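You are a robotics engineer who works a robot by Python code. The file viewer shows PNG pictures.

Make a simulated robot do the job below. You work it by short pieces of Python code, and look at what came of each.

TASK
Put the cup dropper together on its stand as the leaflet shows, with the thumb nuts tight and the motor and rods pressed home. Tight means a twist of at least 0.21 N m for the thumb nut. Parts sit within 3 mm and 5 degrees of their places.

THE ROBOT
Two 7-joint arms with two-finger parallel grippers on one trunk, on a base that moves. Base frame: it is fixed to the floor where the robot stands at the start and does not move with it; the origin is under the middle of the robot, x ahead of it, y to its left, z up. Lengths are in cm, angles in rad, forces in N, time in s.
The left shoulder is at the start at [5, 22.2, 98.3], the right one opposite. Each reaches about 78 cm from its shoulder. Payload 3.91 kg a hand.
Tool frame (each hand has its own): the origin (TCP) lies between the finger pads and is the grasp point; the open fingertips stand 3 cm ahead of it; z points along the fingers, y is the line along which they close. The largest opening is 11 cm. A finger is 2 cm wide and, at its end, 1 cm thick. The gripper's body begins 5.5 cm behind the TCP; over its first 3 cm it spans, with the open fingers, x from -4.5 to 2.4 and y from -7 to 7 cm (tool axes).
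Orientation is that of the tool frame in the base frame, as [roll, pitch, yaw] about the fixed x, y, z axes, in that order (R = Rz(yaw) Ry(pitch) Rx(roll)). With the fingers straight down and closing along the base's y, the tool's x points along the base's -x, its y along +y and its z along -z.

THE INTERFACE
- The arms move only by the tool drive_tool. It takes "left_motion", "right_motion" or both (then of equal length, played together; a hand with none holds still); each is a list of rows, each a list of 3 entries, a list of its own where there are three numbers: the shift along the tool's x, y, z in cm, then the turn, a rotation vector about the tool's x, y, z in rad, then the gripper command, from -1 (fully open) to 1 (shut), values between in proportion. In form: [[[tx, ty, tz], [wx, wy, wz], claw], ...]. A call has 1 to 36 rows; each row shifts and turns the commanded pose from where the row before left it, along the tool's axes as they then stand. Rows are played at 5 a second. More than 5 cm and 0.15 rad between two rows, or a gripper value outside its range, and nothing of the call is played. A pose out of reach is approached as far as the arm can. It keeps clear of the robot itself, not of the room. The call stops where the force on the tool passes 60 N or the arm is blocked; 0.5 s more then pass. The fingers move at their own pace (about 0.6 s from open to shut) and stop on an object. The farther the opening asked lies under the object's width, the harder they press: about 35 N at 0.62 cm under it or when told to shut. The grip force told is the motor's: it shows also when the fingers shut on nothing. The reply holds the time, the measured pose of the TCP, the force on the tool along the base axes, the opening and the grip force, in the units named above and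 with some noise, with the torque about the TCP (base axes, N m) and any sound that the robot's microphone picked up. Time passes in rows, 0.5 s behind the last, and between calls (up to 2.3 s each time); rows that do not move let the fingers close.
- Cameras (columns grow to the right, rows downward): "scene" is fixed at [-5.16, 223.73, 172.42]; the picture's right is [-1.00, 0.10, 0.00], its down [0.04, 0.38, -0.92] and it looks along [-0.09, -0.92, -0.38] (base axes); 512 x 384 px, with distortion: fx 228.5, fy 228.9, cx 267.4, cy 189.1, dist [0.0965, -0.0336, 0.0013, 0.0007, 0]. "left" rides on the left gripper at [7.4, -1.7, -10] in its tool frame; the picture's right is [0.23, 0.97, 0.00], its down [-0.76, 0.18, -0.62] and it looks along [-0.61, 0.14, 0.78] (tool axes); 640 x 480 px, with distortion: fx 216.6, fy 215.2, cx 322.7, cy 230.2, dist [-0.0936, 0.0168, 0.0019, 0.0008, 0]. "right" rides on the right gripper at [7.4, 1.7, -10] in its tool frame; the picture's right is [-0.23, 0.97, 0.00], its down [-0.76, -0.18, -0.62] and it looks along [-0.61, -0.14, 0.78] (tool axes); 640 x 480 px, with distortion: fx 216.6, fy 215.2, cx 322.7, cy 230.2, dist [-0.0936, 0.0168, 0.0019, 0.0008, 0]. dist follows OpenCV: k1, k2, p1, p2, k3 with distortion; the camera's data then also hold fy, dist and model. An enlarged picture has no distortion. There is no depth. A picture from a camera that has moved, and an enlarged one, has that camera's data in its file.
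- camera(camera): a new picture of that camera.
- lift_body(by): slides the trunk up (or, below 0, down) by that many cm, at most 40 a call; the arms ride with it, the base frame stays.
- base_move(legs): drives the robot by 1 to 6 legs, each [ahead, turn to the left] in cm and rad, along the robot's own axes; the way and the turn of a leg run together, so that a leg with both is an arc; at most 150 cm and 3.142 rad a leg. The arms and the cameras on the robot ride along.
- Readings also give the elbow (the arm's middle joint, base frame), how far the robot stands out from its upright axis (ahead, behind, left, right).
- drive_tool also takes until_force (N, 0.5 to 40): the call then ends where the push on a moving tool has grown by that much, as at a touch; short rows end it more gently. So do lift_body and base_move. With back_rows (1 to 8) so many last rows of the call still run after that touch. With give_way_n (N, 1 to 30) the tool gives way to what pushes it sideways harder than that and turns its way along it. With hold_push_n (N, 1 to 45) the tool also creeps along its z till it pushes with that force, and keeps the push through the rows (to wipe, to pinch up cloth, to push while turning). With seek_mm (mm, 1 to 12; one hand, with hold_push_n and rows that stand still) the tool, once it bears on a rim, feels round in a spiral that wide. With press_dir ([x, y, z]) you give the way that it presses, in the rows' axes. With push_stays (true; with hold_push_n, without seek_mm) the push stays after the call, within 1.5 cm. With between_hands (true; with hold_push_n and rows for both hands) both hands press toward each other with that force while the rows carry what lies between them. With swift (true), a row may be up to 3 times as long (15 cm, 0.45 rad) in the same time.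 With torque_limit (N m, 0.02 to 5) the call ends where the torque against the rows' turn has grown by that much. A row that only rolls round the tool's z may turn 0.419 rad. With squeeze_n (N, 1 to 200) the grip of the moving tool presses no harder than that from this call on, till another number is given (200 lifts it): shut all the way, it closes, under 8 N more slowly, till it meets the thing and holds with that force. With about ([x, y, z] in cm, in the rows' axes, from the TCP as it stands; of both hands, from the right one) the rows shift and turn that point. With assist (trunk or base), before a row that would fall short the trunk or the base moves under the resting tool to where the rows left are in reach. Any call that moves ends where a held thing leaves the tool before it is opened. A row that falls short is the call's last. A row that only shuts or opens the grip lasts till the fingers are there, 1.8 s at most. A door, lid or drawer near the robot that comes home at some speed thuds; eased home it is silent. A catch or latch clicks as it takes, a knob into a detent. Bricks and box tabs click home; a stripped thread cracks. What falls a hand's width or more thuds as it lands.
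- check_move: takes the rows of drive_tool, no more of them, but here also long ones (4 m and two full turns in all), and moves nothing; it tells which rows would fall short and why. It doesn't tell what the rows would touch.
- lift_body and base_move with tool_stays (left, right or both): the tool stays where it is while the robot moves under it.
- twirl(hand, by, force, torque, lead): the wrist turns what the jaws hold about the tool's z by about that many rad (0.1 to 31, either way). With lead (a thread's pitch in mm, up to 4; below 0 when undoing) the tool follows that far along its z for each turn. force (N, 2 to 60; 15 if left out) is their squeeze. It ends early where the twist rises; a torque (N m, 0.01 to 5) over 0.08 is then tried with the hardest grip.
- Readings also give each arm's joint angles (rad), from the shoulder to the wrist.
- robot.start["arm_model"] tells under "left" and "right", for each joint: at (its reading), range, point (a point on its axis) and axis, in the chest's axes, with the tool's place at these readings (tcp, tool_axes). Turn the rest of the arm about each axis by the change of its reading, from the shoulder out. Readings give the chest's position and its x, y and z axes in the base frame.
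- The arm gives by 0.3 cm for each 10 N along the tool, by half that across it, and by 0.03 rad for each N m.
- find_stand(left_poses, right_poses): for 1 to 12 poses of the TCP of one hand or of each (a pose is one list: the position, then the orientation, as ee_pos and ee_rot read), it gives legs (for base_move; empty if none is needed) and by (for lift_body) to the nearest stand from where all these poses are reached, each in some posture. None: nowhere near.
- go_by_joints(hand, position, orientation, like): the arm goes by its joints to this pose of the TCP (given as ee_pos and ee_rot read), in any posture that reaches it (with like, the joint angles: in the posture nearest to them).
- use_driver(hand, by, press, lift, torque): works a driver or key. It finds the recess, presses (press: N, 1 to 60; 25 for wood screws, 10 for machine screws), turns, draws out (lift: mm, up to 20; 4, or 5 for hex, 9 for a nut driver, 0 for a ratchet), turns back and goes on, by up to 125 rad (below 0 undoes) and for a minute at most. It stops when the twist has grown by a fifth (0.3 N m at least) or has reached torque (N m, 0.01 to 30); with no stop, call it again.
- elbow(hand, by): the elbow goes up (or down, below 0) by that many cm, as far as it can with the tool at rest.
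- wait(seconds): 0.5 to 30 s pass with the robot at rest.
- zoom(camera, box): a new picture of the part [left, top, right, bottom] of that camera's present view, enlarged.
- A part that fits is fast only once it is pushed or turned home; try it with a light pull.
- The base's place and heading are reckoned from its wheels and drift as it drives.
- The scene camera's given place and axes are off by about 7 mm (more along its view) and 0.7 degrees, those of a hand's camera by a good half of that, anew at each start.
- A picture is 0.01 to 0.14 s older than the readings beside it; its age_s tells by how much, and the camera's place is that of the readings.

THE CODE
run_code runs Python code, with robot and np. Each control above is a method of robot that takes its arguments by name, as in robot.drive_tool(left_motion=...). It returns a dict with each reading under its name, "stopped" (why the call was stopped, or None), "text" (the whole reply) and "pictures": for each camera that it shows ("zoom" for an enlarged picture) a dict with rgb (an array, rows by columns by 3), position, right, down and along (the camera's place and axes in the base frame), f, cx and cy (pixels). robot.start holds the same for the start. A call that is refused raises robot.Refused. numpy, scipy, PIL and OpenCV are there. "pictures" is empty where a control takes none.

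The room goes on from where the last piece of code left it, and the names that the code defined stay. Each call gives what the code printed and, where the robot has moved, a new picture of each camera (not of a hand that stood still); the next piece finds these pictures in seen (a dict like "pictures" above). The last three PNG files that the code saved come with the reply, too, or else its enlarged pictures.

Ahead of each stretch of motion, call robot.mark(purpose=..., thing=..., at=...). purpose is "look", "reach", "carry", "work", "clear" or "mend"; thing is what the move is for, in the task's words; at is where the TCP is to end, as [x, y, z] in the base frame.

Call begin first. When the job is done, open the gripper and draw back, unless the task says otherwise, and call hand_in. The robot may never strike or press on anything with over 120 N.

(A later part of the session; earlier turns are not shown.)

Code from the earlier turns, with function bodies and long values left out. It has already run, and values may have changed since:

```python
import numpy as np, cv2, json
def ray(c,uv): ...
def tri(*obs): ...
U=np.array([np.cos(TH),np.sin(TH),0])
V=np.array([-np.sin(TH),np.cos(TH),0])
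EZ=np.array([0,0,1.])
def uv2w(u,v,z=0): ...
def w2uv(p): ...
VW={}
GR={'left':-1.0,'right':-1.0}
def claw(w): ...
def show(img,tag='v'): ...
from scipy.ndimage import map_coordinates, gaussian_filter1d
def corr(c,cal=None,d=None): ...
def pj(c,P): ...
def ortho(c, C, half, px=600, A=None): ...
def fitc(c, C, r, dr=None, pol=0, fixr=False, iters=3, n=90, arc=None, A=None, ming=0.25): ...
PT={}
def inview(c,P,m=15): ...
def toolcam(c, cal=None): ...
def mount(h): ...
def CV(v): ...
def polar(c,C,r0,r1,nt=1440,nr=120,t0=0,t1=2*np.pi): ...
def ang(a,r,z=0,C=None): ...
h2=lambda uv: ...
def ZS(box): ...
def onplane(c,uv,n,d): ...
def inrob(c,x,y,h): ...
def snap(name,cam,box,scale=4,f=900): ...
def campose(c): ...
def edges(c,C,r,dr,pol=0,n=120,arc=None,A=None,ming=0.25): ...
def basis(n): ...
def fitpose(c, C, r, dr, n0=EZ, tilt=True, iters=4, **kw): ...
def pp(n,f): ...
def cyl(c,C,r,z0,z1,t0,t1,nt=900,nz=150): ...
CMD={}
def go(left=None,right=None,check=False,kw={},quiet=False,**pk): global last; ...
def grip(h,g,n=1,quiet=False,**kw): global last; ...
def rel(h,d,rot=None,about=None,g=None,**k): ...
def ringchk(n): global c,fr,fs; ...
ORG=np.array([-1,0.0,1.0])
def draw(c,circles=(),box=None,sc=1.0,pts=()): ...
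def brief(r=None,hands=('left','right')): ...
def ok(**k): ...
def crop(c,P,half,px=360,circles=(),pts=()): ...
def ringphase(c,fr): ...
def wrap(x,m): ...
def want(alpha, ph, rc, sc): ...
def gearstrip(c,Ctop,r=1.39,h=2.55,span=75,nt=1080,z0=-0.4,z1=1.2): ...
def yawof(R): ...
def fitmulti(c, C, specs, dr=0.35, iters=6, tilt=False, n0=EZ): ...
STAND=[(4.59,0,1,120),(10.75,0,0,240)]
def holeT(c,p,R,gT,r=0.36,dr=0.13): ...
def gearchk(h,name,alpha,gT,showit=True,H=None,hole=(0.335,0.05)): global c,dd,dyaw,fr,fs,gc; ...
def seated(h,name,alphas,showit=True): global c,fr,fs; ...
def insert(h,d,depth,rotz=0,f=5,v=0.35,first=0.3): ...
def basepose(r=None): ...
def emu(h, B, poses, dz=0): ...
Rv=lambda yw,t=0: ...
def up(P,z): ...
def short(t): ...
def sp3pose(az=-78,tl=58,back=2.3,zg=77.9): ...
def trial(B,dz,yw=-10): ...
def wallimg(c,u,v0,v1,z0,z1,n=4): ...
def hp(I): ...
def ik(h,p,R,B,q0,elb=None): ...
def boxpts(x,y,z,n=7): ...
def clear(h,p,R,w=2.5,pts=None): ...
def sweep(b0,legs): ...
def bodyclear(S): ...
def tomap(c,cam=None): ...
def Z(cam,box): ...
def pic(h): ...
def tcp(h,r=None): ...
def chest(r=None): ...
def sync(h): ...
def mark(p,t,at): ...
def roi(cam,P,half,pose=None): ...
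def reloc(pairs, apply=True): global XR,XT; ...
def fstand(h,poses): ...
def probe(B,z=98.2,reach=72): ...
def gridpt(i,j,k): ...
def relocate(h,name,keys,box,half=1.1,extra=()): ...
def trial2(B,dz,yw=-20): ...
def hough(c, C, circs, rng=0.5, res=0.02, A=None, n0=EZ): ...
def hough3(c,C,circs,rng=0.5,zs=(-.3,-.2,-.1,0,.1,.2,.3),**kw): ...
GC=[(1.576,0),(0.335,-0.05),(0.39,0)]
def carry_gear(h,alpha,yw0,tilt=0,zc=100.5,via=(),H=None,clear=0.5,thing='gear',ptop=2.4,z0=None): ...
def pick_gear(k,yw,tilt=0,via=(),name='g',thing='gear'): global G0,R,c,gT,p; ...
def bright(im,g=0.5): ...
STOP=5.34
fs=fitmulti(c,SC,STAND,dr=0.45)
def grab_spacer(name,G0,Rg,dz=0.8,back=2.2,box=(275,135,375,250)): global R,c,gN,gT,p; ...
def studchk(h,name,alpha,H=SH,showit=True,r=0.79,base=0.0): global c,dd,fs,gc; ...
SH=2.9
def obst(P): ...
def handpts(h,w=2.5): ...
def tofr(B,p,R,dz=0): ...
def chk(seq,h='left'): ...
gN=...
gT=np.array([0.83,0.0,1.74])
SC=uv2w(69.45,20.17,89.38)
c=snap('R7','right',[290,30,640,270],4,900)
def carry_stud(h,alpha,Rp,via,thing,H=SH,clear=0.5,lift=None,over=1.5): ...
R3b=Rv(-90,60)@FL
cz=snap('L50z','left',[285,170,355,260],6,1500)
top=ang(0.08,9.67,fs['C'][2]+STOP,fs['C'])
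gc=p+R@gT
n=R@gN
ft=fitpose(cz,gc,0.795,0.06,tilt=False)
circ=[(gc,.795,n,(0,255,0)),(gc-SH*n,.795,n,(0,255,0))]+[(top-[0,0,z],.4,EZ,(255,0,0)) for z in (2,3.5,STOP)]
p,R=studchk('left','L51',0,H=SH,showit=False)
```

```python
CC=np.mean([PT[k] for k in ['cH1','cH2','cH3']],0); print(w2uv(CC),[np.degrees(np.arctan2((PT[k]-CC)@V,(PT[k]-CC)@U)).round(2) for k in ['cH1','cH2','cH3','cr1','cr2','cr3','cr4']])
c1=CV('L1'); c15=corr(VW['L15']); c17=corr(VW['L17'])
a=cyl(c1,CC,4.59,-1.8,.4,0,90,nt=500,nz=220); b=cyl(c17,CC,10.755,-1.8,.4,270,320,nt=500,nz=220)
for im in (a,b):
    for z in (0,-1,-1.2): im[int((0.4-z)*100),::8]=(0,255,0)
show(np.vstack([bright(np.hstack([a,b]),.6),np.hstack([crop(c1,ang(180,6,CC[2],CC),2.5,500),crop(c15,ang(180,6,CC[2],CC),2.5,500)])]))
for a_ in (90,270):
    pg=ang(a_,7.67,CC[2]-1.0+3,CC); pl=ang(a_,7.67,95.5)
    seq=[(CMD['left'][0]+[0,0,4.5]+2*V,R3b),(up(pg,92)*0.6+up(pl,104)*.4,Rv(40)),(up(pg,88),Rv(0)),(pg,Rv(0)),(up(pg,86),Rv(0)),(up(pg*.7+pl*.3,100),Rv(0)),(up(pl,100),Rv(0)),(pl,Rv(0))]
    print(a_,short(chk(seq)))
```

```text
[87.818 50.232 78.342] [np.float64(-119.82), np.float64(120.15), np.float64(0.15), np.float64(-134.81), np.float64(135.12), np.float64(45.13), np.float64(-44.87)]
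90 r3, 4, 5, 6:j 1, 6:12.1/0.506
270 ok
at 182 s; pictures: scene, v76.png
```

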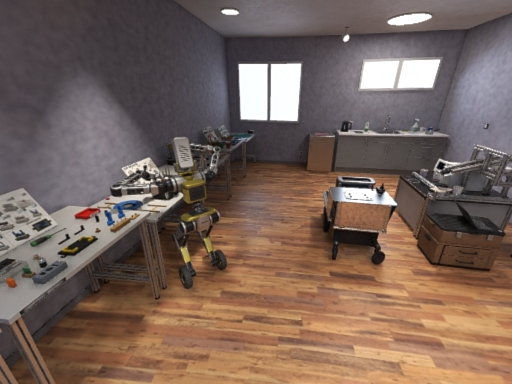

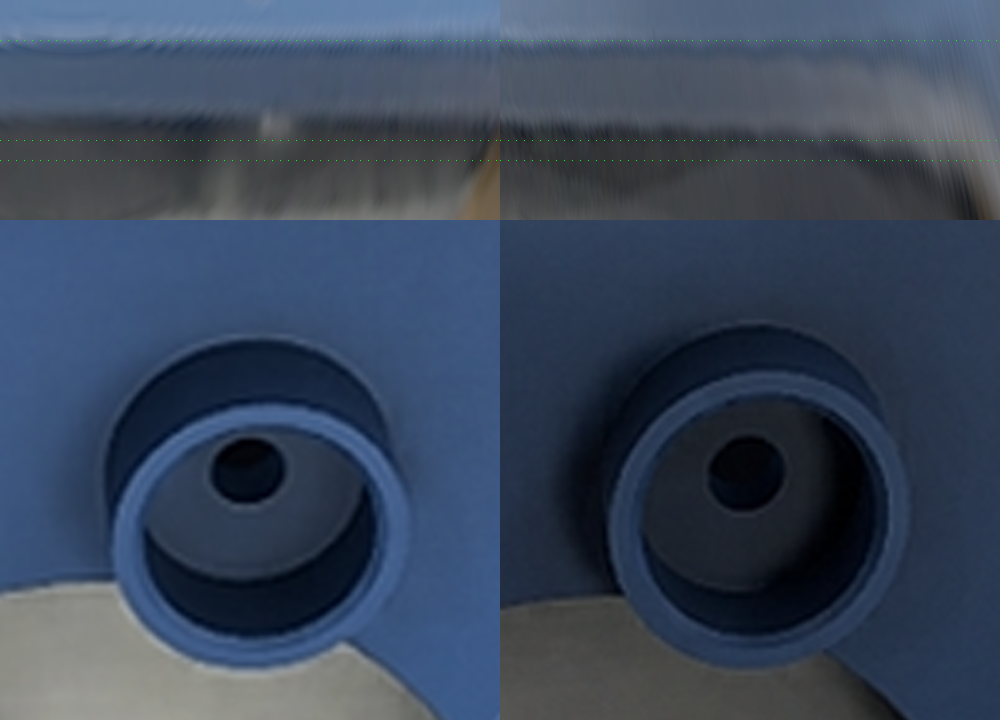

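```python
Rc=Rv(-18); pg=ang(252,7.67,80.2,CC)
wp=[(CMD['left'][0]+[0,0,4.0]+2.5*V,R3b,None),(uv2w(83,32,97),Rv(45,0),claw(7.8)),(up(pg,88),Rc,None),(pg+[0,0,3.2],Rc,None)]
if ok(left=wp+[(pg,Rc,None)],rnd=4):
    mark('clear','spacer 3',wp[0][0]); grip('left',claw(2.3),quiet=True)
    mark('reach','cover',pg); go(left=wp,rnd=4)
    c=snap('L52','left',[180,0,640,290],4,900); p,R=campose(VW['L52'])
    COV=[(4.59,0,0,120),(10.755,0,0,240)]
    fc_=fitmulti(c,CC,COV,dr=0.5,iters=7); pp('cover',fc_)
    show(crop(c,fc_['C'],12,500,[(fc_['C'],4.59,EZ,(0,255,0)),(fc_['C'],10.755,EZ,(0,255,0))]))
```

```text
left uv [85.28 42.86 83.38] rot [-3.141 -0.002  2.569] F [1.1, -0.2, 0.3] T [-0.01, -0.02, 0.02] w 7.83 g 0.0 elbow [ 77.  70. 100.] q [ 1.72  1.43 -1.61  2.05 -1.49  1.66 -2.13]
t 187.8 chest [34.69 38.45 98.74] stopped None ['stops so far: 3']
cover [87.903 50.171 78.284] normal(u,v) [0. 0.] [88, 187] 287 0.0069
at 188 s; pictures: scene, left, v77.png
```

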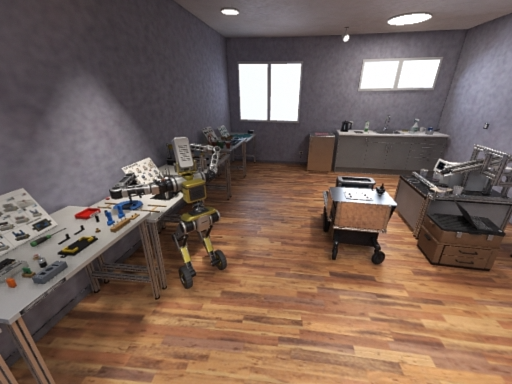

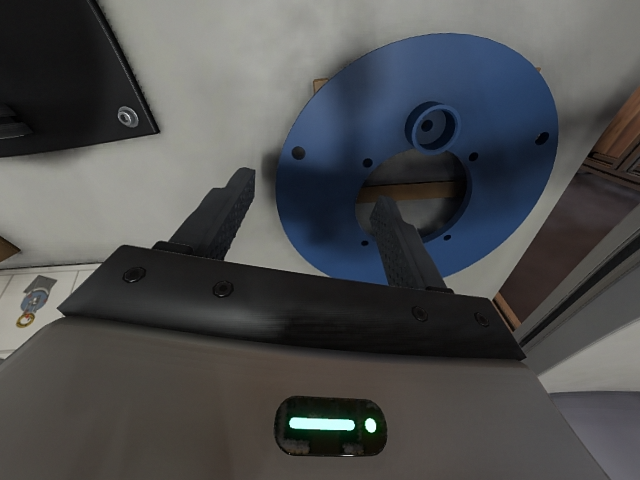

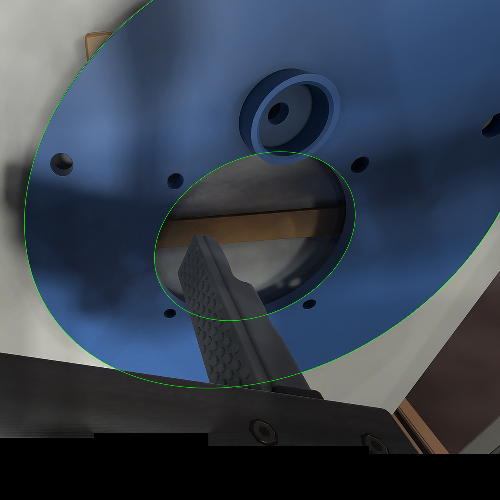

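```python
cr=snap('R8','right',[410,30,640,250],5,900); f_=fitmulti(cr,SC,[(10.75,0,0,240),(8.37,1.02,ORG,180)],dr=0.5,iters=7); pp('stand',f_)
show(crop(cr,f_['C']+[0,0,2],14,600,[(ang(a_,9.67,f_['C'][2]+2.9,f_['C']),.79,EZ,(0,255,0)) for a_ in (0,120,240)]))
pg=ang(252,7.62,fc_['C'][2]-1.15+3,fc_['C'])
rel('left',pg-p,v=1.8,quiet=True); grip('left',1.0)
mark('carry','cover',pg+[0,0,3]); rel('left',[0,0,3],v=1.2)
c=snap('L53','left',[180,0,640,290],4,900); p,R=campose(VW['L53'])
fc2=fitmulti(c,fc_['C']+[0,0,3],COV,dr=0.6,iters=8,tilt=True); pp('cover',fc2); covT=(R.T@(fc2['C']-p),R.T@fc2['n']); print(covT)
```

```text
stand [69.45  20.187 89.461] normal(u,v) [0. 0.] [187, 92] 349 0.0226
left uv [85.45 43.02 80.21] rot [-3.139 -0.004  2.571] F [0.3, 0.3, 0.8] T [0.02, -0.03, 0.02] w 6.2 g 35.1 elbow [77. 70. 99.] q [ 1.65  1.44 -1.64  2.05 -1.55  1.57 -2.14]
t 189.8 chest [34.69 38.45 98.74] stopped None ['stops so far: 3']
left uv [85.41 42.88 83.28] rot [-3.139  0.     2.569] F [0.2, 0.4, -2.3] T [-0.16, 0.13, -0.01] w 6.2 g 35.1 elbow [ 77.  70. 100.] q [ 1.7   1.43 -1.59  2.04 -1.5   1.66 -2.13]
t 191.1 chest [34.7  38.45 98.74] stopped None ['stops so far: 3']
cover [87.925 49.996 81.099] normal(u,v) [-0.001  0.002] [79, 150] 244 0.0047
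(array([-0.108,  7.626,  1.921]), array([ 0.003, -0.003, -1.   ]))
at 191 s; pictures: scene, left, v78.png
```

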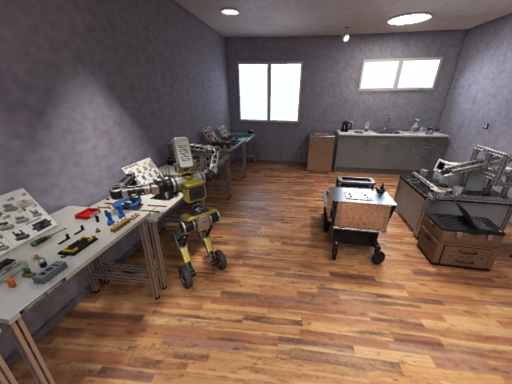

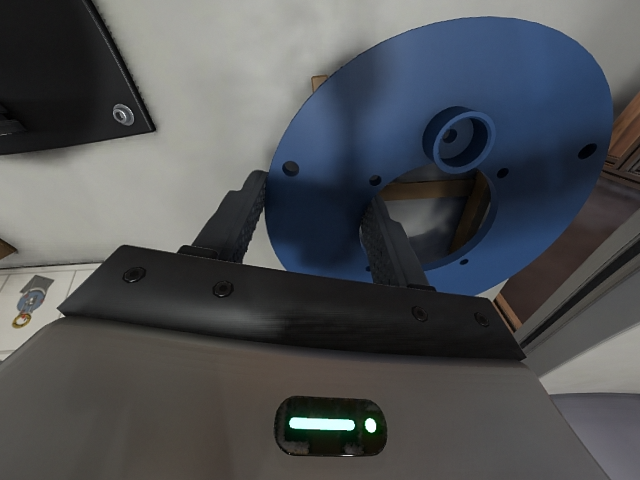

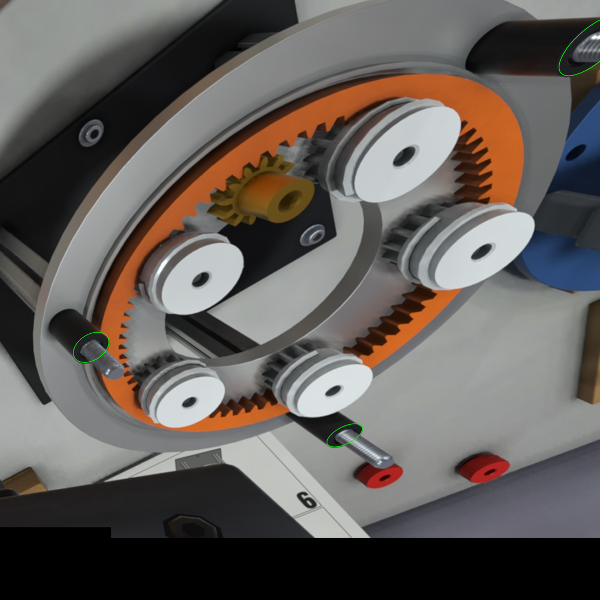

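```python
def coverang(c,f,guess=0.0):
    a,b=basis(f['n']); out=[]
    for a_,r_,hr_ in [(240,9.67,.435),(120,9.67,.435),(0,9.67,.435),(225,5.286,.32),(135,5.286,.32)]:
        P=f['C']+r_*(np.cos(np.radians(a_+guess))*a+np.sin(np.radians(a_+guess))*b)
        if not inview(c,P,25): continue
        Q,s0=hough(c,P,[(hr_,0)],0.35,0.02,n0=f['n']); g=fitc(c,Q,hr_,0.06,fixr=True,A=(a,b))
        if g and g['inl']>0.6 and s0>1.5:
            d=g['C']-f['C']; out.append((a_,round(wrap(np.degrees(np.arctan2(d@b,d@a))-a_,360),2),round(np.linalg.norm(d),3)))
    return out
ca=coverang(c,fc2); print(ca); cph=np.mean([x[1] for x in ca if x[2]>9])-yawof(R); print('cover angle less yaw',cph)
Rp=Rv(0.08-cph); ph_=up(SC,SC[2]+STOP+0.7+0.8)-Rp@covT[0]; p0=CMD['left'][0]
wp=[(up(p0*.85+ph_*.15,100.5),Rp,None),(up(ph_,100.5),Rp,None),(ph_,Rp,None)]
if ok(left=wp,rnd=3,v=3.2):
    mark('carry','cover',ph_-[0,0,3.1]); go(left=wp,rnd=3,v=3.2)
    c=snap('L54','left',[180,0,640,290],4,900); p,R=campose(VW['L54'])
    fc3=fitmulti(c,p+R@covT[0],COV,dr=0.25,iters=6,tilt=True); pp('cover',fc3); print(R.T@(fc3['C']-p),coverang(c,fc3))
    show(cv2.resize(c['rgb'],None,fx=.45,fy=.45,interpolation=cv2.INTER_AREA))
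    cr=snap('R9','right',[410,10,640,270],5,900); show(crop(cr,SC+[0,0,3],15,600))
```

```text
[(120, np.float64(0.15), np.float64(9.666)), (135, np.float64(-0.09), np.float64(5.289))]
cover angle less yaw 17.946598359839612
left uv [66.89 12.95 98.3 ] rot [ 3.141 -0.002  2.573] F [0.1, 0.0, -2.3] T [-0.17, 0.08, -0.01] w 6.2 g 34.7 elbow [ 76.  40. 113.] q [ 2.09  0.26 -1.62  1.5  -1.07  1.69 -1.49]
t 195.1 chest [34.62 38.61 98.59] stopped None ['stops so far: 3']
cover [69.329 20.122 96.369] normal(u,v) [ 0.    -0.004] [74, 154] 240 0.0058
[-0.108  7.629  1.923] []
at 195 s; pictures: scene, left, v79.png, v80.png
```

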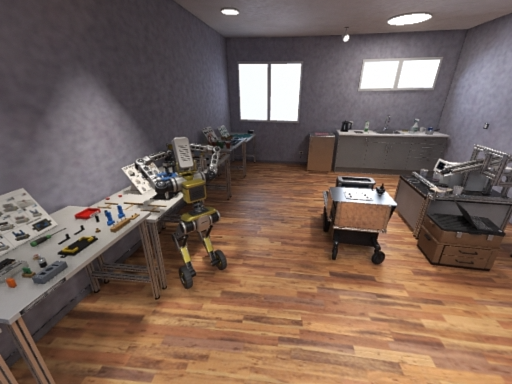

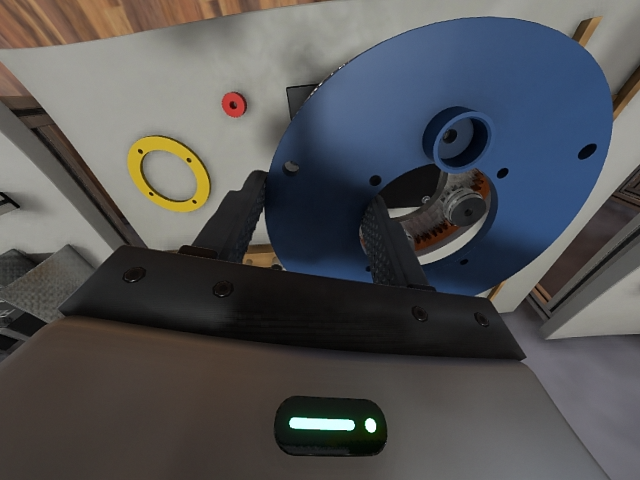

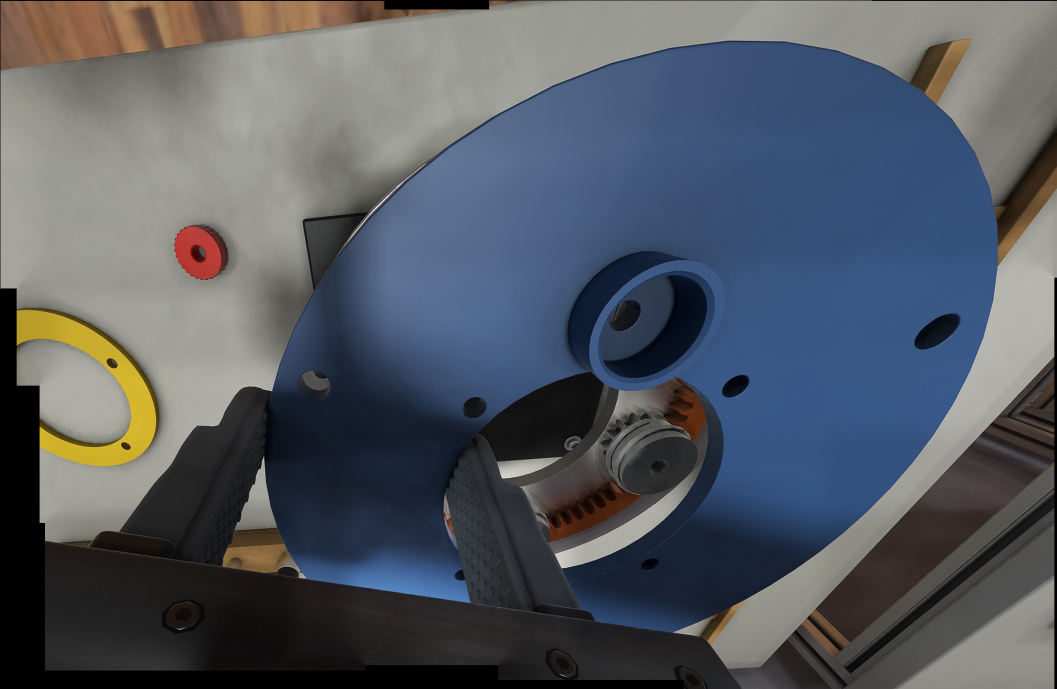

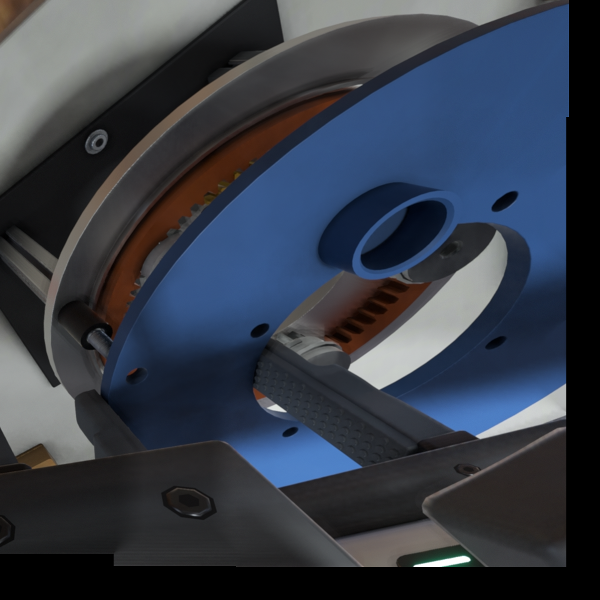

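```python
def covchk(c,fc3):
    # left view: near stud through its hole, a gear's top, the stand's hole
    z0=fc3['C'][2]
    gD=ang(72,6,SC[2]+2.8); P,s0=hough(c,gD,GC,0.5); print('gear D at assumed height',w2uv(P-gD).round(2),round(s0,2))
    f=fitpose(c,P,1.576,0.06,tilt=False); print(' by size',w2uv(f['C']-gD).round(2),f['inl'])
    f=fitmulti(c,SC,[(4.59,0,1,360),(10.75,0,0,720)],dr=0.25,iters=5); pp('stand (left)',f)
    return f
fsl=covchk(c,fc3)
a,b=basis(fc3['n']); H240=ang(240.08,9.67,fc3['C'][2]-0.04,fc3['C']); st=ang(240.08,9.67,SC[2]+STOP)
fsr=fitmulti(cr,SC,[(10.75,0,0,360),(8.37,1.02,ORG,240)],dr=0.3,iters=6); pp('stand (right)',fsr)
fcr=fitmulti(cr,fc3['C'],COV,dr=0.3,iters=6); pp('cover (right)',fcr)
show(np.hstack([bright(crop(c,H240,0.9,400,[(H240,.435,EZ,(0,255,0)),(H240-[0,0,.8],.435,EZ,(0,255,0)),(st,.3,EZ,(255,0,0))]),.7),bright(crop(c,H240,0.9,400),.7),
  crop(cr,SC+[0,0,3],14,400,[(fsr['C'],10.75,EZ,(0,255,0)),(fcr['C'],10.755,EZ,(255,0,0)),(fcr['C'],4.59,EZ,(255,0,0))])]))
```

```text
gear D at assumed height [0.02 0.04 0.  ] 2.41
 by size [ 0.03  0.04 -0.  ] 91
stand (left) [69.516 20.196 89.327] normal(u,v) [0. 0.] [98, 154] 303 0.0077
stand (right) [69.51  20.199 89.427] normal(u,v) [0. 0.] [189, 71] 305 0.0227
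cover (right) [69.249 20.082 96.485] normal(u,v) [0. 0.] [70, 82] 168 0.0145
at 195 s; pictures: v81.png
```

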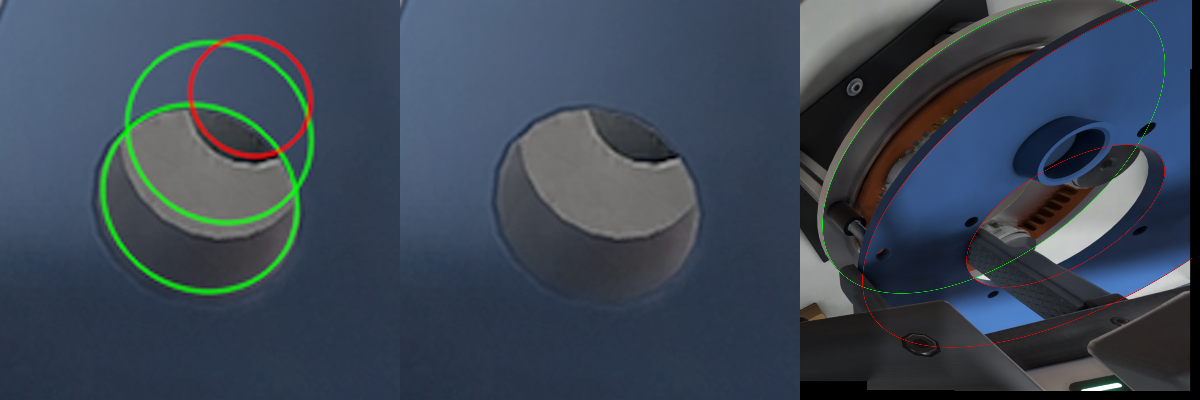

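```python
def covstep(name):
    global c,fc3,fsl,dd
    c=snap(name,'left',[180,0,640,290],4,900); p,R=campose(VW[name])
    fc3=fitmulti(c,p+R@covT[0],COV,dr=0.2,iters=5,tilt=True); pp('cover',fc3)
    fsl=fitmulti(c,SC,[(4.59,0,1,360),(10.75,0,0,720)],dr=0.3,iters=6); pp('stand',fsl)
    gD=ang(72,6,SC[2]+2.8); P,s0=hough(c,gD,GC,0.5); f=fitpose(c,P,1.576,0.06,tilt=False); print('stand from gear D',w2uv(f['C']-gD+SC).round(2),f['inl'])
    dd=fsl['C']-fc3['C']; print('d',w2uv(dd).round(2),'underside over plate %.2f'%(-dd[2]-.8),'yaw',round(yawof(R)+cph,2))
rel('left',uv2w(0.16,0.08,-0.62),v=0.5,quiet=True); covstep('L55')
if np.linalg.norm(dd[:2])<0.13 and -dd[2]-.8>5.2:
    gT=covT[0]; insert('left',dd*0.6,-dd[2]-.8-2.9+0.1,0,first=0.1,v=0.3,f=9); covstep('L56')
show(cv2.resize(c['rgb'],None,fx=.3,fy=.3,interpolation=cv2.INTER_AREA))
```

```text
cover [69.49  20.138 95.653] normal(u,v) [-0.001 -0.002] [79, 145] 240 0.0058
stand [69.509 20.123 89.339] normal(u,v) [0. 0.] [100, 149] 313 0.0065
stand from gear D [69.51 20.19 89.32] 77
d [ 0.02 -0.01 -6.31] underside over plate 5.51 yaw 0.27
left uv [66.93 12.77 95.07] rot [-3.139 -0.004  2.57 ] F [1.1, 1.7, 2.1] T [-0.21, 0.21, -0.04] w 6.2 g 35.0 elbow [ 77.  40. 112.] q [ 2.05  0.28 -1.66  1.57 -1.11  1.61 -1.48]
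t 198.5 chest [34.61 38.63 98.58] stopped None ['stops so far: 3']
cover [69.394 20.174 93.14 ] normal(u,v) [ 0.001 -0.001] [77, 143] 239 0.0069
stand [69.431 20.154 89.451] normal(u,v) [0. 0.] [117, 255] 807 0.0356
stand from gear D [69.94 20.07 89.34] 45
d [ 0.04 -0.02 -3.69] underside over plate 2.89 yaw 0.31
at 199 s; pictures: scene, left, v82.png
```

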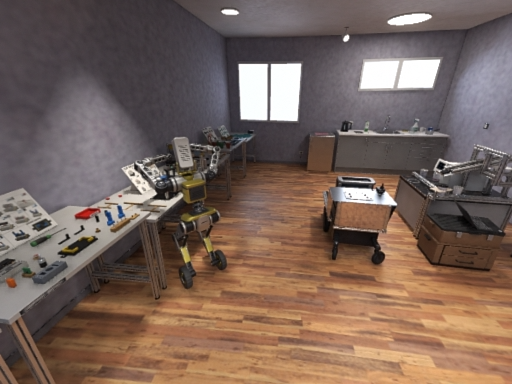

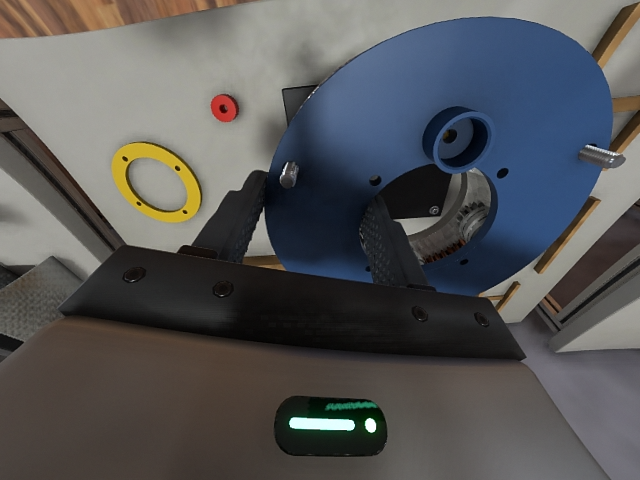

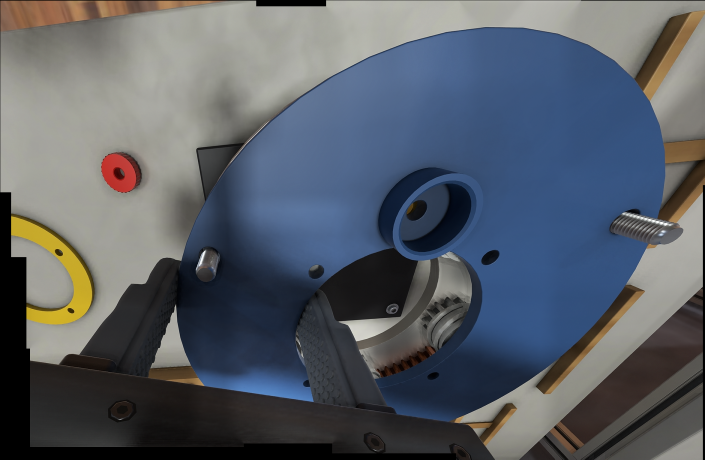

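```python
NC=[(1.55,0),(0.42,-.05),(0.5,0)]
def nutfit(cc,P):
    Q,s0=hough(cc,P,[(0.42,-.05),(0.5,0)],0.8,0.025); f=fitc(cc,Q,1.55,0.2); return Q,s0,f
for k,vs in [('n1',['L54','L56','R1','R2','L41']),('n2',['L39p','L26p','L17']),('n3',['L39p','L29p','L17'])]:
    obs=[]
    for v in vs:
        cc=corr(VW[v]); P0=uv2w(62.1,2.75,77.4) if k=='n1' else up(PT[k],77.4)
        if not inview(cc,P0,40): continue
        Q,s0,f=nutfit(cc,P0); obs.append((cc,pj(cc,Q))); print(k,v,w2uv(Q).round(2),round(s0,2),round(f['r'],3))
    P,res=tri(*obs); print('  ->',w2uv(P).round(2),res.round(2)); PT[k]=P
cc=corr(VW['L41']); f_=fitmulti(cc,SC,STAND,dr=.45); sb=ang(240.08,9.67,f_['C'][2],f_['C']); d=cc['position']-sb; a0=np.degrees(np.arctan2(d@V,d@U))
strip=cyl(cc,sb,0.4,2.0,5.5,a0-60,a0+60,nt=100,nz=700); sig=strip[100:450,20:80].astype(float).mean((1,2)); sig-=gaussian_filter1d(sig,25); F=np.abs(np.fft.rfft(sig*np.hanning(len(sig)),8192)); print('pitch mm',8192/(F[60:].argmax()+60)*0.05)
cc=corr(VW['L39p']); d=cc['position']-PT['n3']; a0=np.degrees(np.arctan2(d@V,d@U)); ns=bright(cyl(cc,PT['n3'],1.6,-1.7,.3,a0-50,a0+50,nt=500,nz=200),.6)
for z in (0,-1,-1.2,-1.4): ns[int((0.3-z)*100),::8]=(0,255,0)
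show(np.vstack([np.rot90(strip),np.hstack([ns,cv2.resize(bright(ortho(cc,PT['n2'],2,200),.7),(200,200))])]))
```

```text
n1 L54 [62.7   2.35 77.4 ] 2.62 1.446
n1 L56 [62.72  2.3  77.4 ] 2.57 1.447
n1 R1 [62.7   2.38 77.4 ] 2.91 1.448
n1 R2 [62.65  2.62 77.4 ] 2.97 1.456
n1 L41 [62.55  2.32 77.4 ] 2.44 1.432
  -> [62.64  2.48 77.72] [0.03 0.07 0.07 0.06 0.15]
n2 L39p [110.82  30.91  77.4 ] 2.9 1.479
n2 L26p [111.    30.91  77.4 ] 2.86 1.442
n2 L17 [110.75  30.96  77.4 ] 2.63 1.431
  -> [110.87  30.94  77.39] [0.04 0.12 0.09]
n3 L39p [116.84  38.78  77.4 ] 2.54 1.44
n3 L29p [116.89  38.66  77.4 ] 2.37 1.44
n3 L17 [116.67  38.76  77.4 ] 2.88 1.429
  -> [116.72  38.73  77.48] [0.02 0.08 0.1 ]
pitch mm 1.2487804878048783
at 199 s; pictures: v83.png
```

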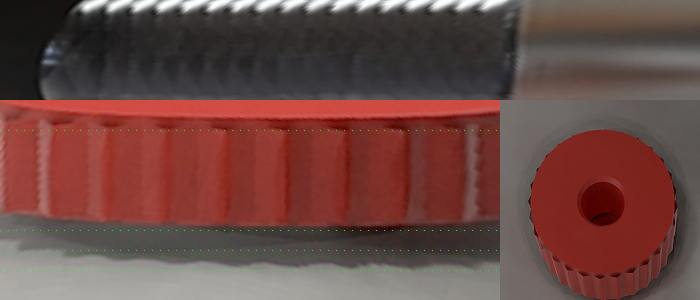

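```python
NTOP=77.40; NH=1.42; NC=[(1.44,0),(0.42,-.05),(0.5,0)]
PT['n1']=uv2w(62.7,2.35,NTOP); PT['n2']=uv2w(110.85,30.93,NTOP); PT['n3']=uv2w(116.8,38.73,NTOP)
mark('clear','cover',up(CMD['left'][0],101)); grip('left',claw(7.2),quiet=True)
go(left=[(up(CMD['left'][0],99.5),None,None),(uv2w(78,23,101),Rv(-15,3),claw(4.4))],quiet=True,rnd=3)
sync('right'); Rn=Rv(-30); pg=PT['n1']+[0,0,-0.9+3]
wr=[(up(pg,97)-1.5*V,Rn,claw(4.4)),(pg+[0,0,3],Rn,None)]; wl=[(uv2w(96,33,92),Rv(-5,12),None)]
if ok(left=wl,right=wr+[(pg,Rn,None)],rnd=4):
    mark('reach','thumb nut 1',pg); go(left=wl,right=wr,rnd=4)
    c=snap('R10','right',roi('right',PT['n1'],3.5),6,1300); p,R=campose(VW['R10'])
    G1,s0=hough(c,PT['n1'],NC,0.7); print(w2uv(G1),s0); show(crop(c,G1,2.5,300,[(G1,1.44,EZ,(0,255,0))]))
```

```text
left uv [95.81 33.   92.04] rot [3.14  0.205 2.79 ] F [1.2, -0.4, 0.6] T [0.03, 0.01, 0.0] w 4.35 g 0.0 elbow [ 81.  59. 106.] q [ 2.02  0.99 -1.81  1.54 -1.52  1.63 -2.01]
right uv [62.63  2.19 82.42] rot [3.141 0.003 2.358] F [0.3, 0.0, 0.9] T [-0.02, -0.01, 0.0] w 4.35 g 0.1 elbow [ 36.  -7. 109.] q [ 1.99  0.45 -2.03  1.7  -1.22  1.27 -2.21]
t 203.7 chest [34.81 38.48 98.76] stopped None ['stops so far: 3']
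[62.72  2.39 77.4 ] 2.4328423923465174
at 204 s; pictures: scene, right, left, v84.png
```

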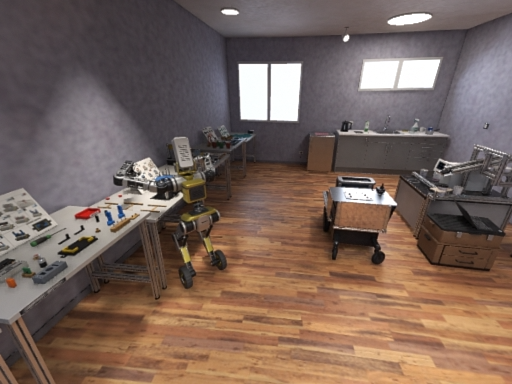

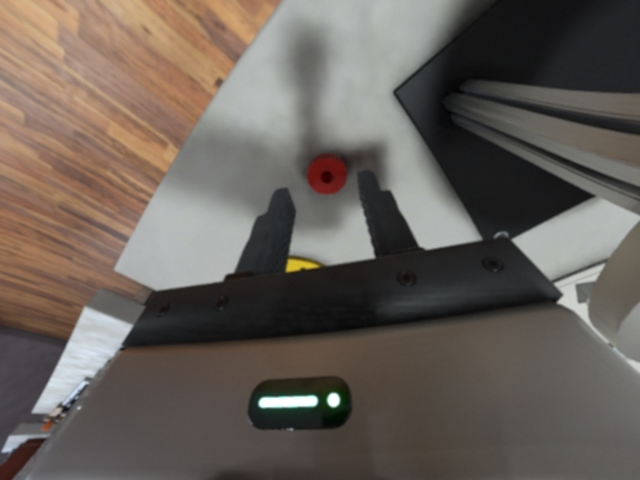

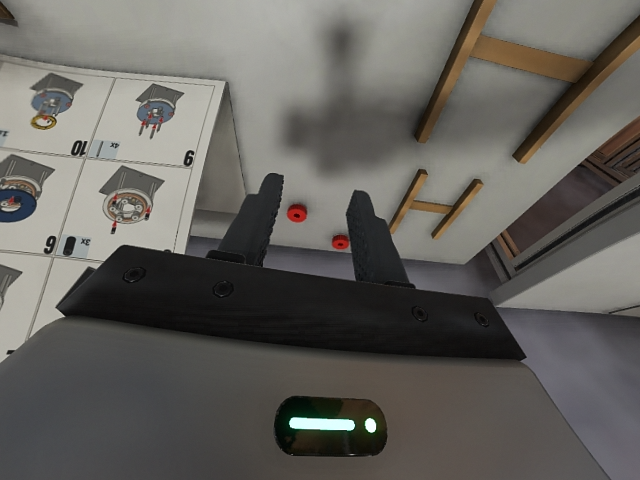

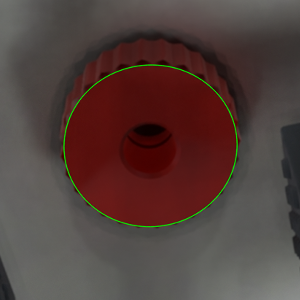

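```python
def grab_nut(h,name,G0,Rg,dz=0.45,back=2.55):
    global gT,c,p,R,gN
    rel(h,G0-[0,0,dz]-back*Rg[:,2]-p,v=1.8,quiet=True); grip(h,1.0)
    c=snap(name,h,(270,140,380,255),6,1300); p,R=campose(VW[name])
    P0,s0=hough(c,G0,NC,0.6); f2=fitpose(c,P0,1.44,0.05,tilt=False)
    print('top in tool',R.T@(P0-p),round(s0,2),'by size',R.T@(f2['C']-p),f2['inl'],'z readings',p[2].round(2),tcp(h)[0][2].round(2))
    gT=R.T@((P0+f2['C'])/2-p); gN=R.T@EZ
    show(bright(crop(c,P0-[0,0,.3],2.5,260,[(P0,1.44,EZ,(0,255,0))]),.7))
CVT=3.7
def nutchk(h,name,alpha,showit=True):
    global c,fs,dd,gc
    box=roi(h,SC+[0,0,CVT],10.5); b2=roi(h,CMD[h][0]+CMD[h][1]@gT,3); box=[min(box[0],b2[0]),min(box[1],b2[1]),max(box[2],b2[2]),min(max(box[3],b2[3]),290)]
    c=snap(name,h,box,4.5,1000); p,R=campose(VW[name]); gc=p+R@gT; n=R@gN; foot=gc-NH*n
    fs=fitmulti(c,SC+[0,0,CVT],COV,dr=0.45); pp('cover',fs)
    top=ang(alpha+0.08,9.67,fs['C'][2]-CVT+STOP,fs['C']+COFF); dd=top-foot
    print('foot to stud top',w2uv(dd).round(2),'nut top over cover %.2f'%(gc[2]-fs['C'][2]),'tilt',w2uv(n)[:2].round(3))
    if showit: show(np.hstack([bright(crop(c,foot,3.5,360,[(gc,1.44,n,(0,255,0)),(top-[0,0,STOP-CVT],.46,EZ,(255,255,0))]),.7),crop(c,fs['C'],11.5,360,[(fs['C'],4.59,EZ,(0,255,0)),(fs['C'],10.755,EZ,(0,255,0))])]))
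    return p,R
# the studs' place in the cover's holes, from the last view of the seated cover
cc=corr(VW['L56']); f_=fitmulti(cc,SC+[0,0,CVT],COV,dr=0.3); o=[]
for a_ in (240,120):
    P=ang(a_+.08,9.67,f_['C'][2]-CVT+STOP,f_['C']); Q,s0=hough(cc,P,[(0.29,0)],0.25,0.01); o.append(Q-P); print(a_,w2uv(Q-P).round(2),round(s0,2))
COFF=np.zeros(3)
grab_nut('right','R11',G1,Rn)
if carry_stud('right',240,Rv(-30),[],'thumb nut 1',H=NH,lift=100):
    p,R=nutchk('right','R12',240)
```

```text
240 [ 0.09 -0.02  0.  ] 1.68
120 [ 0.03 -0.08  0.  ] 4.85
right uv [62.74  2.56 79.31] rot [3.139 0.003 2.358] F [0.0, 0.9, -0.4] T [-0.03, -0.02, 0.0] w 2.71 g 34.6 elbow [ 37.  -7. 108.] q [ 1.93  0.44 -2.05  1.7  -1.27  1.22 -2.18]
t 205.4 chest [34.8  38.48 98.75] stopped None ['stops so far: 3']
top in tool [-0.04  -0.03   2.011] 2.13 by size [ 0.008 -0.017  1.948] 81 z readings 79.41 79.31
right uv [64.6  11.82 98.54] rot [3.139 0.001 2.358] F [-0.1, -0.5, 0.2] T [0.01, 0.0, 0.0] w 2.71 g 35.5 elbow [ 38.  -1. 117.] q [ 2.26  0.23 -1.82  1.53 -0.9   1.55 -2.12]
t 207.9 chest [34.82 38.49 98.54] stopped None ['stops so far: 3']
cover [69.358 20.24  93.118] normal(u,v) [0. 0.] [107, 109] 228 0.005
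foot to stud top [ 0.01 -0.1  -0.47] nut top over cover 3.53 tilt [0.001 0.   ]
at 208 s; pictures: scene, right, v85.png, v86.png
```

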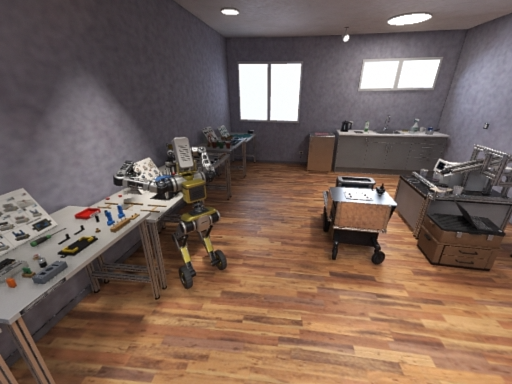

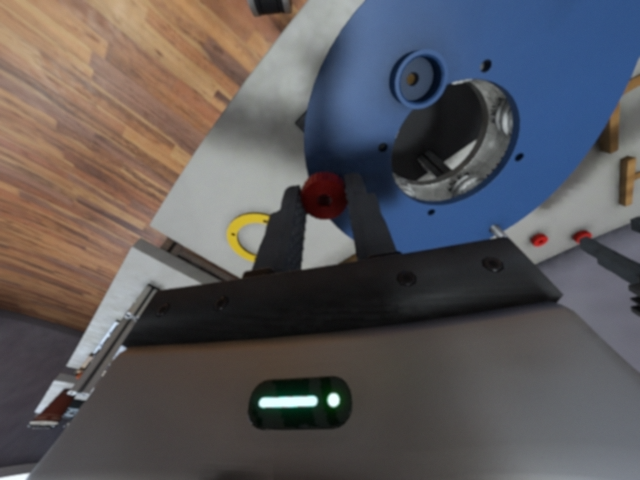

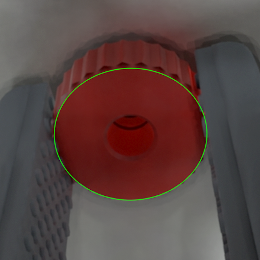

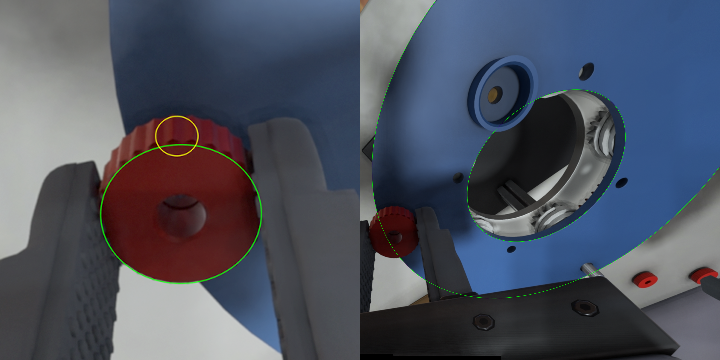

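```python
COFF=uv2w(0.05,-0.04)
insert('right',(dd+COFF)*0.8,1.6,0,first=0.2,v=0.15,f=4)
p,R=nutchk('right','R13',240)
```

```text
right uv [64.67 11.65 97.18] rot [3.139 0.001 2.358] F [0.8, 0.0, -0.4] T [0.01, 0.01, 0.0] w 2.71 g 35.4 elbow [ 39.  -1. 117.] q [ 2.24  0.24 -1.83  1.56 -0.92  1.52 -2.11]
t 210.8 chest [34.82 38.49 98.54] stopped stopped in row 11 (right hand): the force on the tool changed by as much as was asked; the commanded pose now lies on the row's line, as far along as the tool got ['stops so far: 3', "stopped in row 11 (right hand): the force on the tool changed by as much as was asked; the commanded pose now lies on the row's line, as far along as the tool got"]
cover [69.289 20.119 93.117] normal(u,v) [0. 0.] [107, 91] 205 0.0048
foot to stud top [-0.05  0.01  0.97] nut top over cover 2.09 tilt [ 0.002 -0.   ]
at 211 s; pictures: scene, right, v87.png
```

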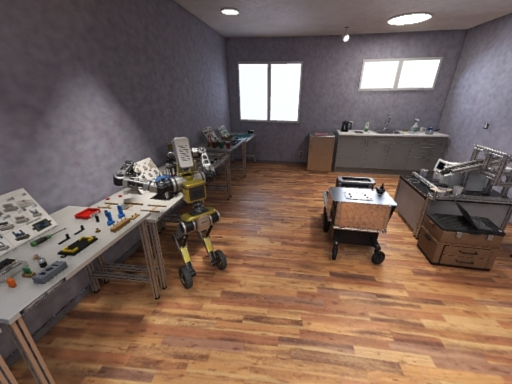

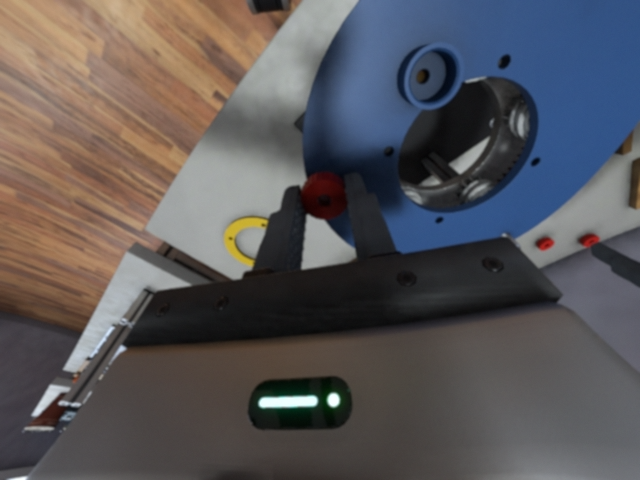

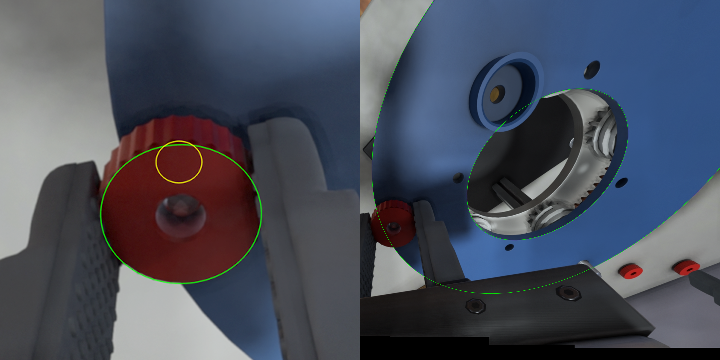

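```python
mark('work','thumb nut 1',CMD['right'][0]-[0,0,0.6])
last=robot.twirl(hand='right',by=31,force=15,torque=0.3,lead=1.25); brief(hands=['right']); sync('right'); GR['right']=claw(last['right_gripper_width'])
def nutstate(h,name,alpha):
    global c,fs
    c=snap(name,h,[60,0,640,290],4,900); p,R=campose(VW[name])
    fs=fitmulti(c,SC+[0,0,CVT],COV,dr=0.45); pp('cover',fs); ax=ang(alpha+.08,9.67,fs['C'][2],fs['C']+COFF); best=None
    for hh in np.arange(1.3,2.3,0.1):
        P,s0=hough(c,ax+[0,0,hh],[(1.44,0)],0.08,0.02); g=fitc(c,P,1.44,0.06,fixr=True)
        if g and (best is None or g['inl']>best[1]): best=(g['uv'],g['inl'])
    t=np.linalg.lstsq(np.c_[ray(c,best[0]),-EZ],ax-c['position'],rcond=None)[0]; P=ax+[0,0,t[1]]
    print('nut top over cover %.2f'%t[1],'inl %.2f'%best[1],'in tool',R.T@(P-p))
    show(bright(crop(c,P,3,330,[(P,1.44,EZ,(0,255,0))]),.7)); return P,p,R
P,p,R=nutstate('right','R14',240)
```

```text
right uv [64.75 11.79 96.57] rot [ 3.135 -0.003 -2.9  ] F [0.0, -1.0, 0.8] T [-0.01, 0.02, 0.04] w 4.3 g 0.1 elbow [ 37.   3. 120.] q [ 2.42  0.16 -2.08  1.56 -0.7   1.36  3.01]
t 269.6 chest [34.81 38.48 98.53] stopped None ['stops so far: 3', 'fingers rolled: 20.944', 'strokes: 7']
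cover [69.272 20.024 93.223] normal(u,v) [0. 0.] [38, 58] 146 0.0223
nut top over cover 1.79 inl 0.87 in tool [ 0.048 -0.137  1.771]
at 270 s; pictures: scene, right, v88.png
```

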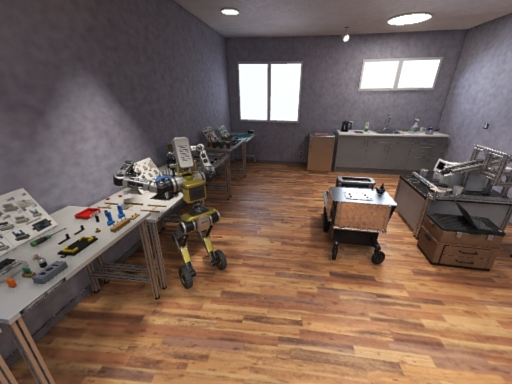

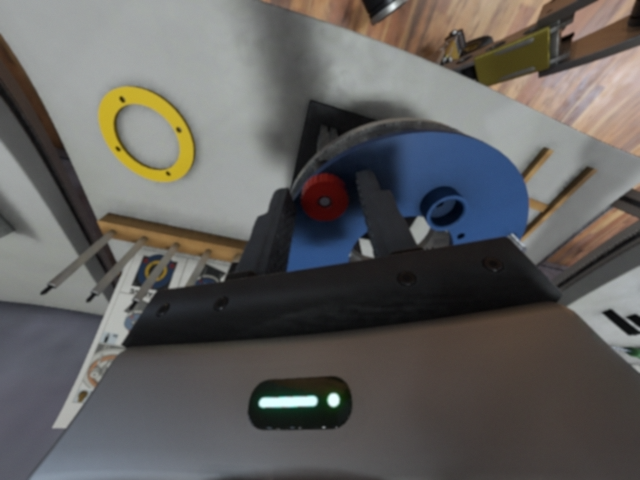

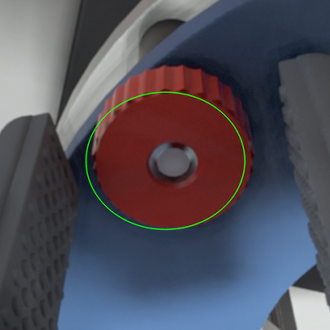

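```python
print(last['text'][-330:])
Q,s0=hough(c,P,NC,0.5); f2=fitpose(c,Q,1.44,0.06,tilt=False); print('nut by size',w2uv(f2['C']),f2['inl'],R.T@(f2['C']-p))
fs=fitmulti(c,SC+[0,0,CVT],[(10.755,0,np.array([1,0.3,-0.8]),360),(4.59,0,np.array([-1,-.3,.8]),180)],dr=0.45); pp('cover',fs)
print('tcp',w2uv(p),'fingertips over cover',p[2]-3-fs['C'][2],'nut top over cover',f2['C'][2]-fs['C'][2])
show(np.hstack([bright(crop(c,Q,2,330,[(f2['C'],1.44,EZ,(0,255,0))]),.7),crop(c,fs['C'],12,330,[(fs['C'],4.59,EZ,(0,255,0)),(fs['C'],10.755,EZ,(0,255,0))])]))
```

```text
.009]
right_elbow: [36.9, -6.14, 120.11]
trunk travel left (down, up): [-22.8, 25.5]
robot x, y, heading: [42.97, 28.91, -0.963]
stands out: [54.2, 29.3, 52.6, 31.8]
chest position: [43.13, 28.85, 98.53]
chest axes: [[0.5712, -0.8208, 0.0], [0.8208, 0.5712, 0.0], [0.0, 0.0, 1.0]]
stops so far: 3
fingers rolled: 20.944
strokes: 7
nut by size [64.583 11.781 94.799] 101 [-0.114 -0.022  1.986]
cover [69.272 20.104 93.144] normal(u,v) [0. 0.] [125, 39] 185 0.0066
tcp [64.486 11.741 96.786] fingertips over cover 0.6417847928648968 nut top over cover 1.6548043754786619
at 270 s; pictures: v89.png
```

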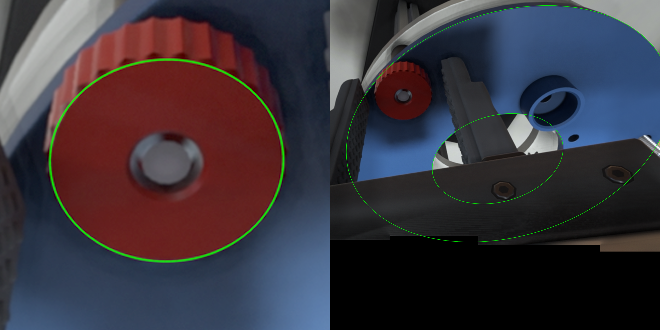

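```python
mark('work','thumb nut 1',CMD['right'][0]-[0,0,0.25])
last=robot.twirl(hand='right',by=25,force=15,torque=0.3,lead=1.25); brief(hands=['right']); sync('right'); GR['right']=claw(last['right_gripper_width'])
BLU=np.array([1,0.3,-0.8]); COVB=[(10.755,0,BLU,360),(4.59,0,-BLU,180)]
def nutstate(h,name,alpha):
    global c,fs
    c=snap(name,h,[60,0,640,290],4,900); p,R=campose(VW[name])
    fs=fitmulti(c,SC+[0,0,CVT],COVB,dr=0.45); pp('cover',fs); ax=ang(alpha+.08,9.67,fs['C'][2],fs['C']+COFF)
    Q,s0=hough(c,ax+[0,0,1.5],NC,0.6); f2=fitpose(c,Q,1.44,0.06,tilt=False)
    t=np.linalg.lstsq(np.c_[ray(c,pj(c,f2['C'])),-EZ],ax-c['position'],rcond=None)[0]
    print('nut top over cover: by size %.2f, by axis %.2f'%(f2['C'][2]-fs['C'][2],t[1]),f2['inl'],'in tool',R.T@(f2['C']-p),'fingertips over cover %.2f'%(p[2]-3-fs['C'][2]))
    show(bright(crop(c,f2['C'],2.5,300,[(f2['C'],1.44,EZ,(0,255,0))]),.7)); return f2['C'],p,R
P,p,R=nutstate('right','R15',240)
```

```text
right uv [64.6 11.7 96.5] rot [ 3.14   0.021 -1.109] F [-0.5, 0.4, 0.0] T [-0.04, 0.01, -0.01] w 4.33 g 0.0 elbow [ 40.  -3. 112.] q [ 2.06  0.26 -1.62  1.55 -1.08  1.66  1.44]
t 325.4 chest [34.81 38.48 98.53] stopped the twist at the wrist rose to the torque asked for ['stops so far: 3', 'fingers rolled: 8.447', 'strokes: 7', 'stopped: the twist at the wrist rose to the torque asked for']
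cover [69.361 20.081 93.17 ] normal(u,v) [0. 0.] [150, 54] 310 0.0187
nut top over cover: by size 1.47, by axis 1.66 103 in tool [-0.08  -0.019  1.986] fingertips over cover 0.45
at 325 s; pictures: scene, right, v90.png
```

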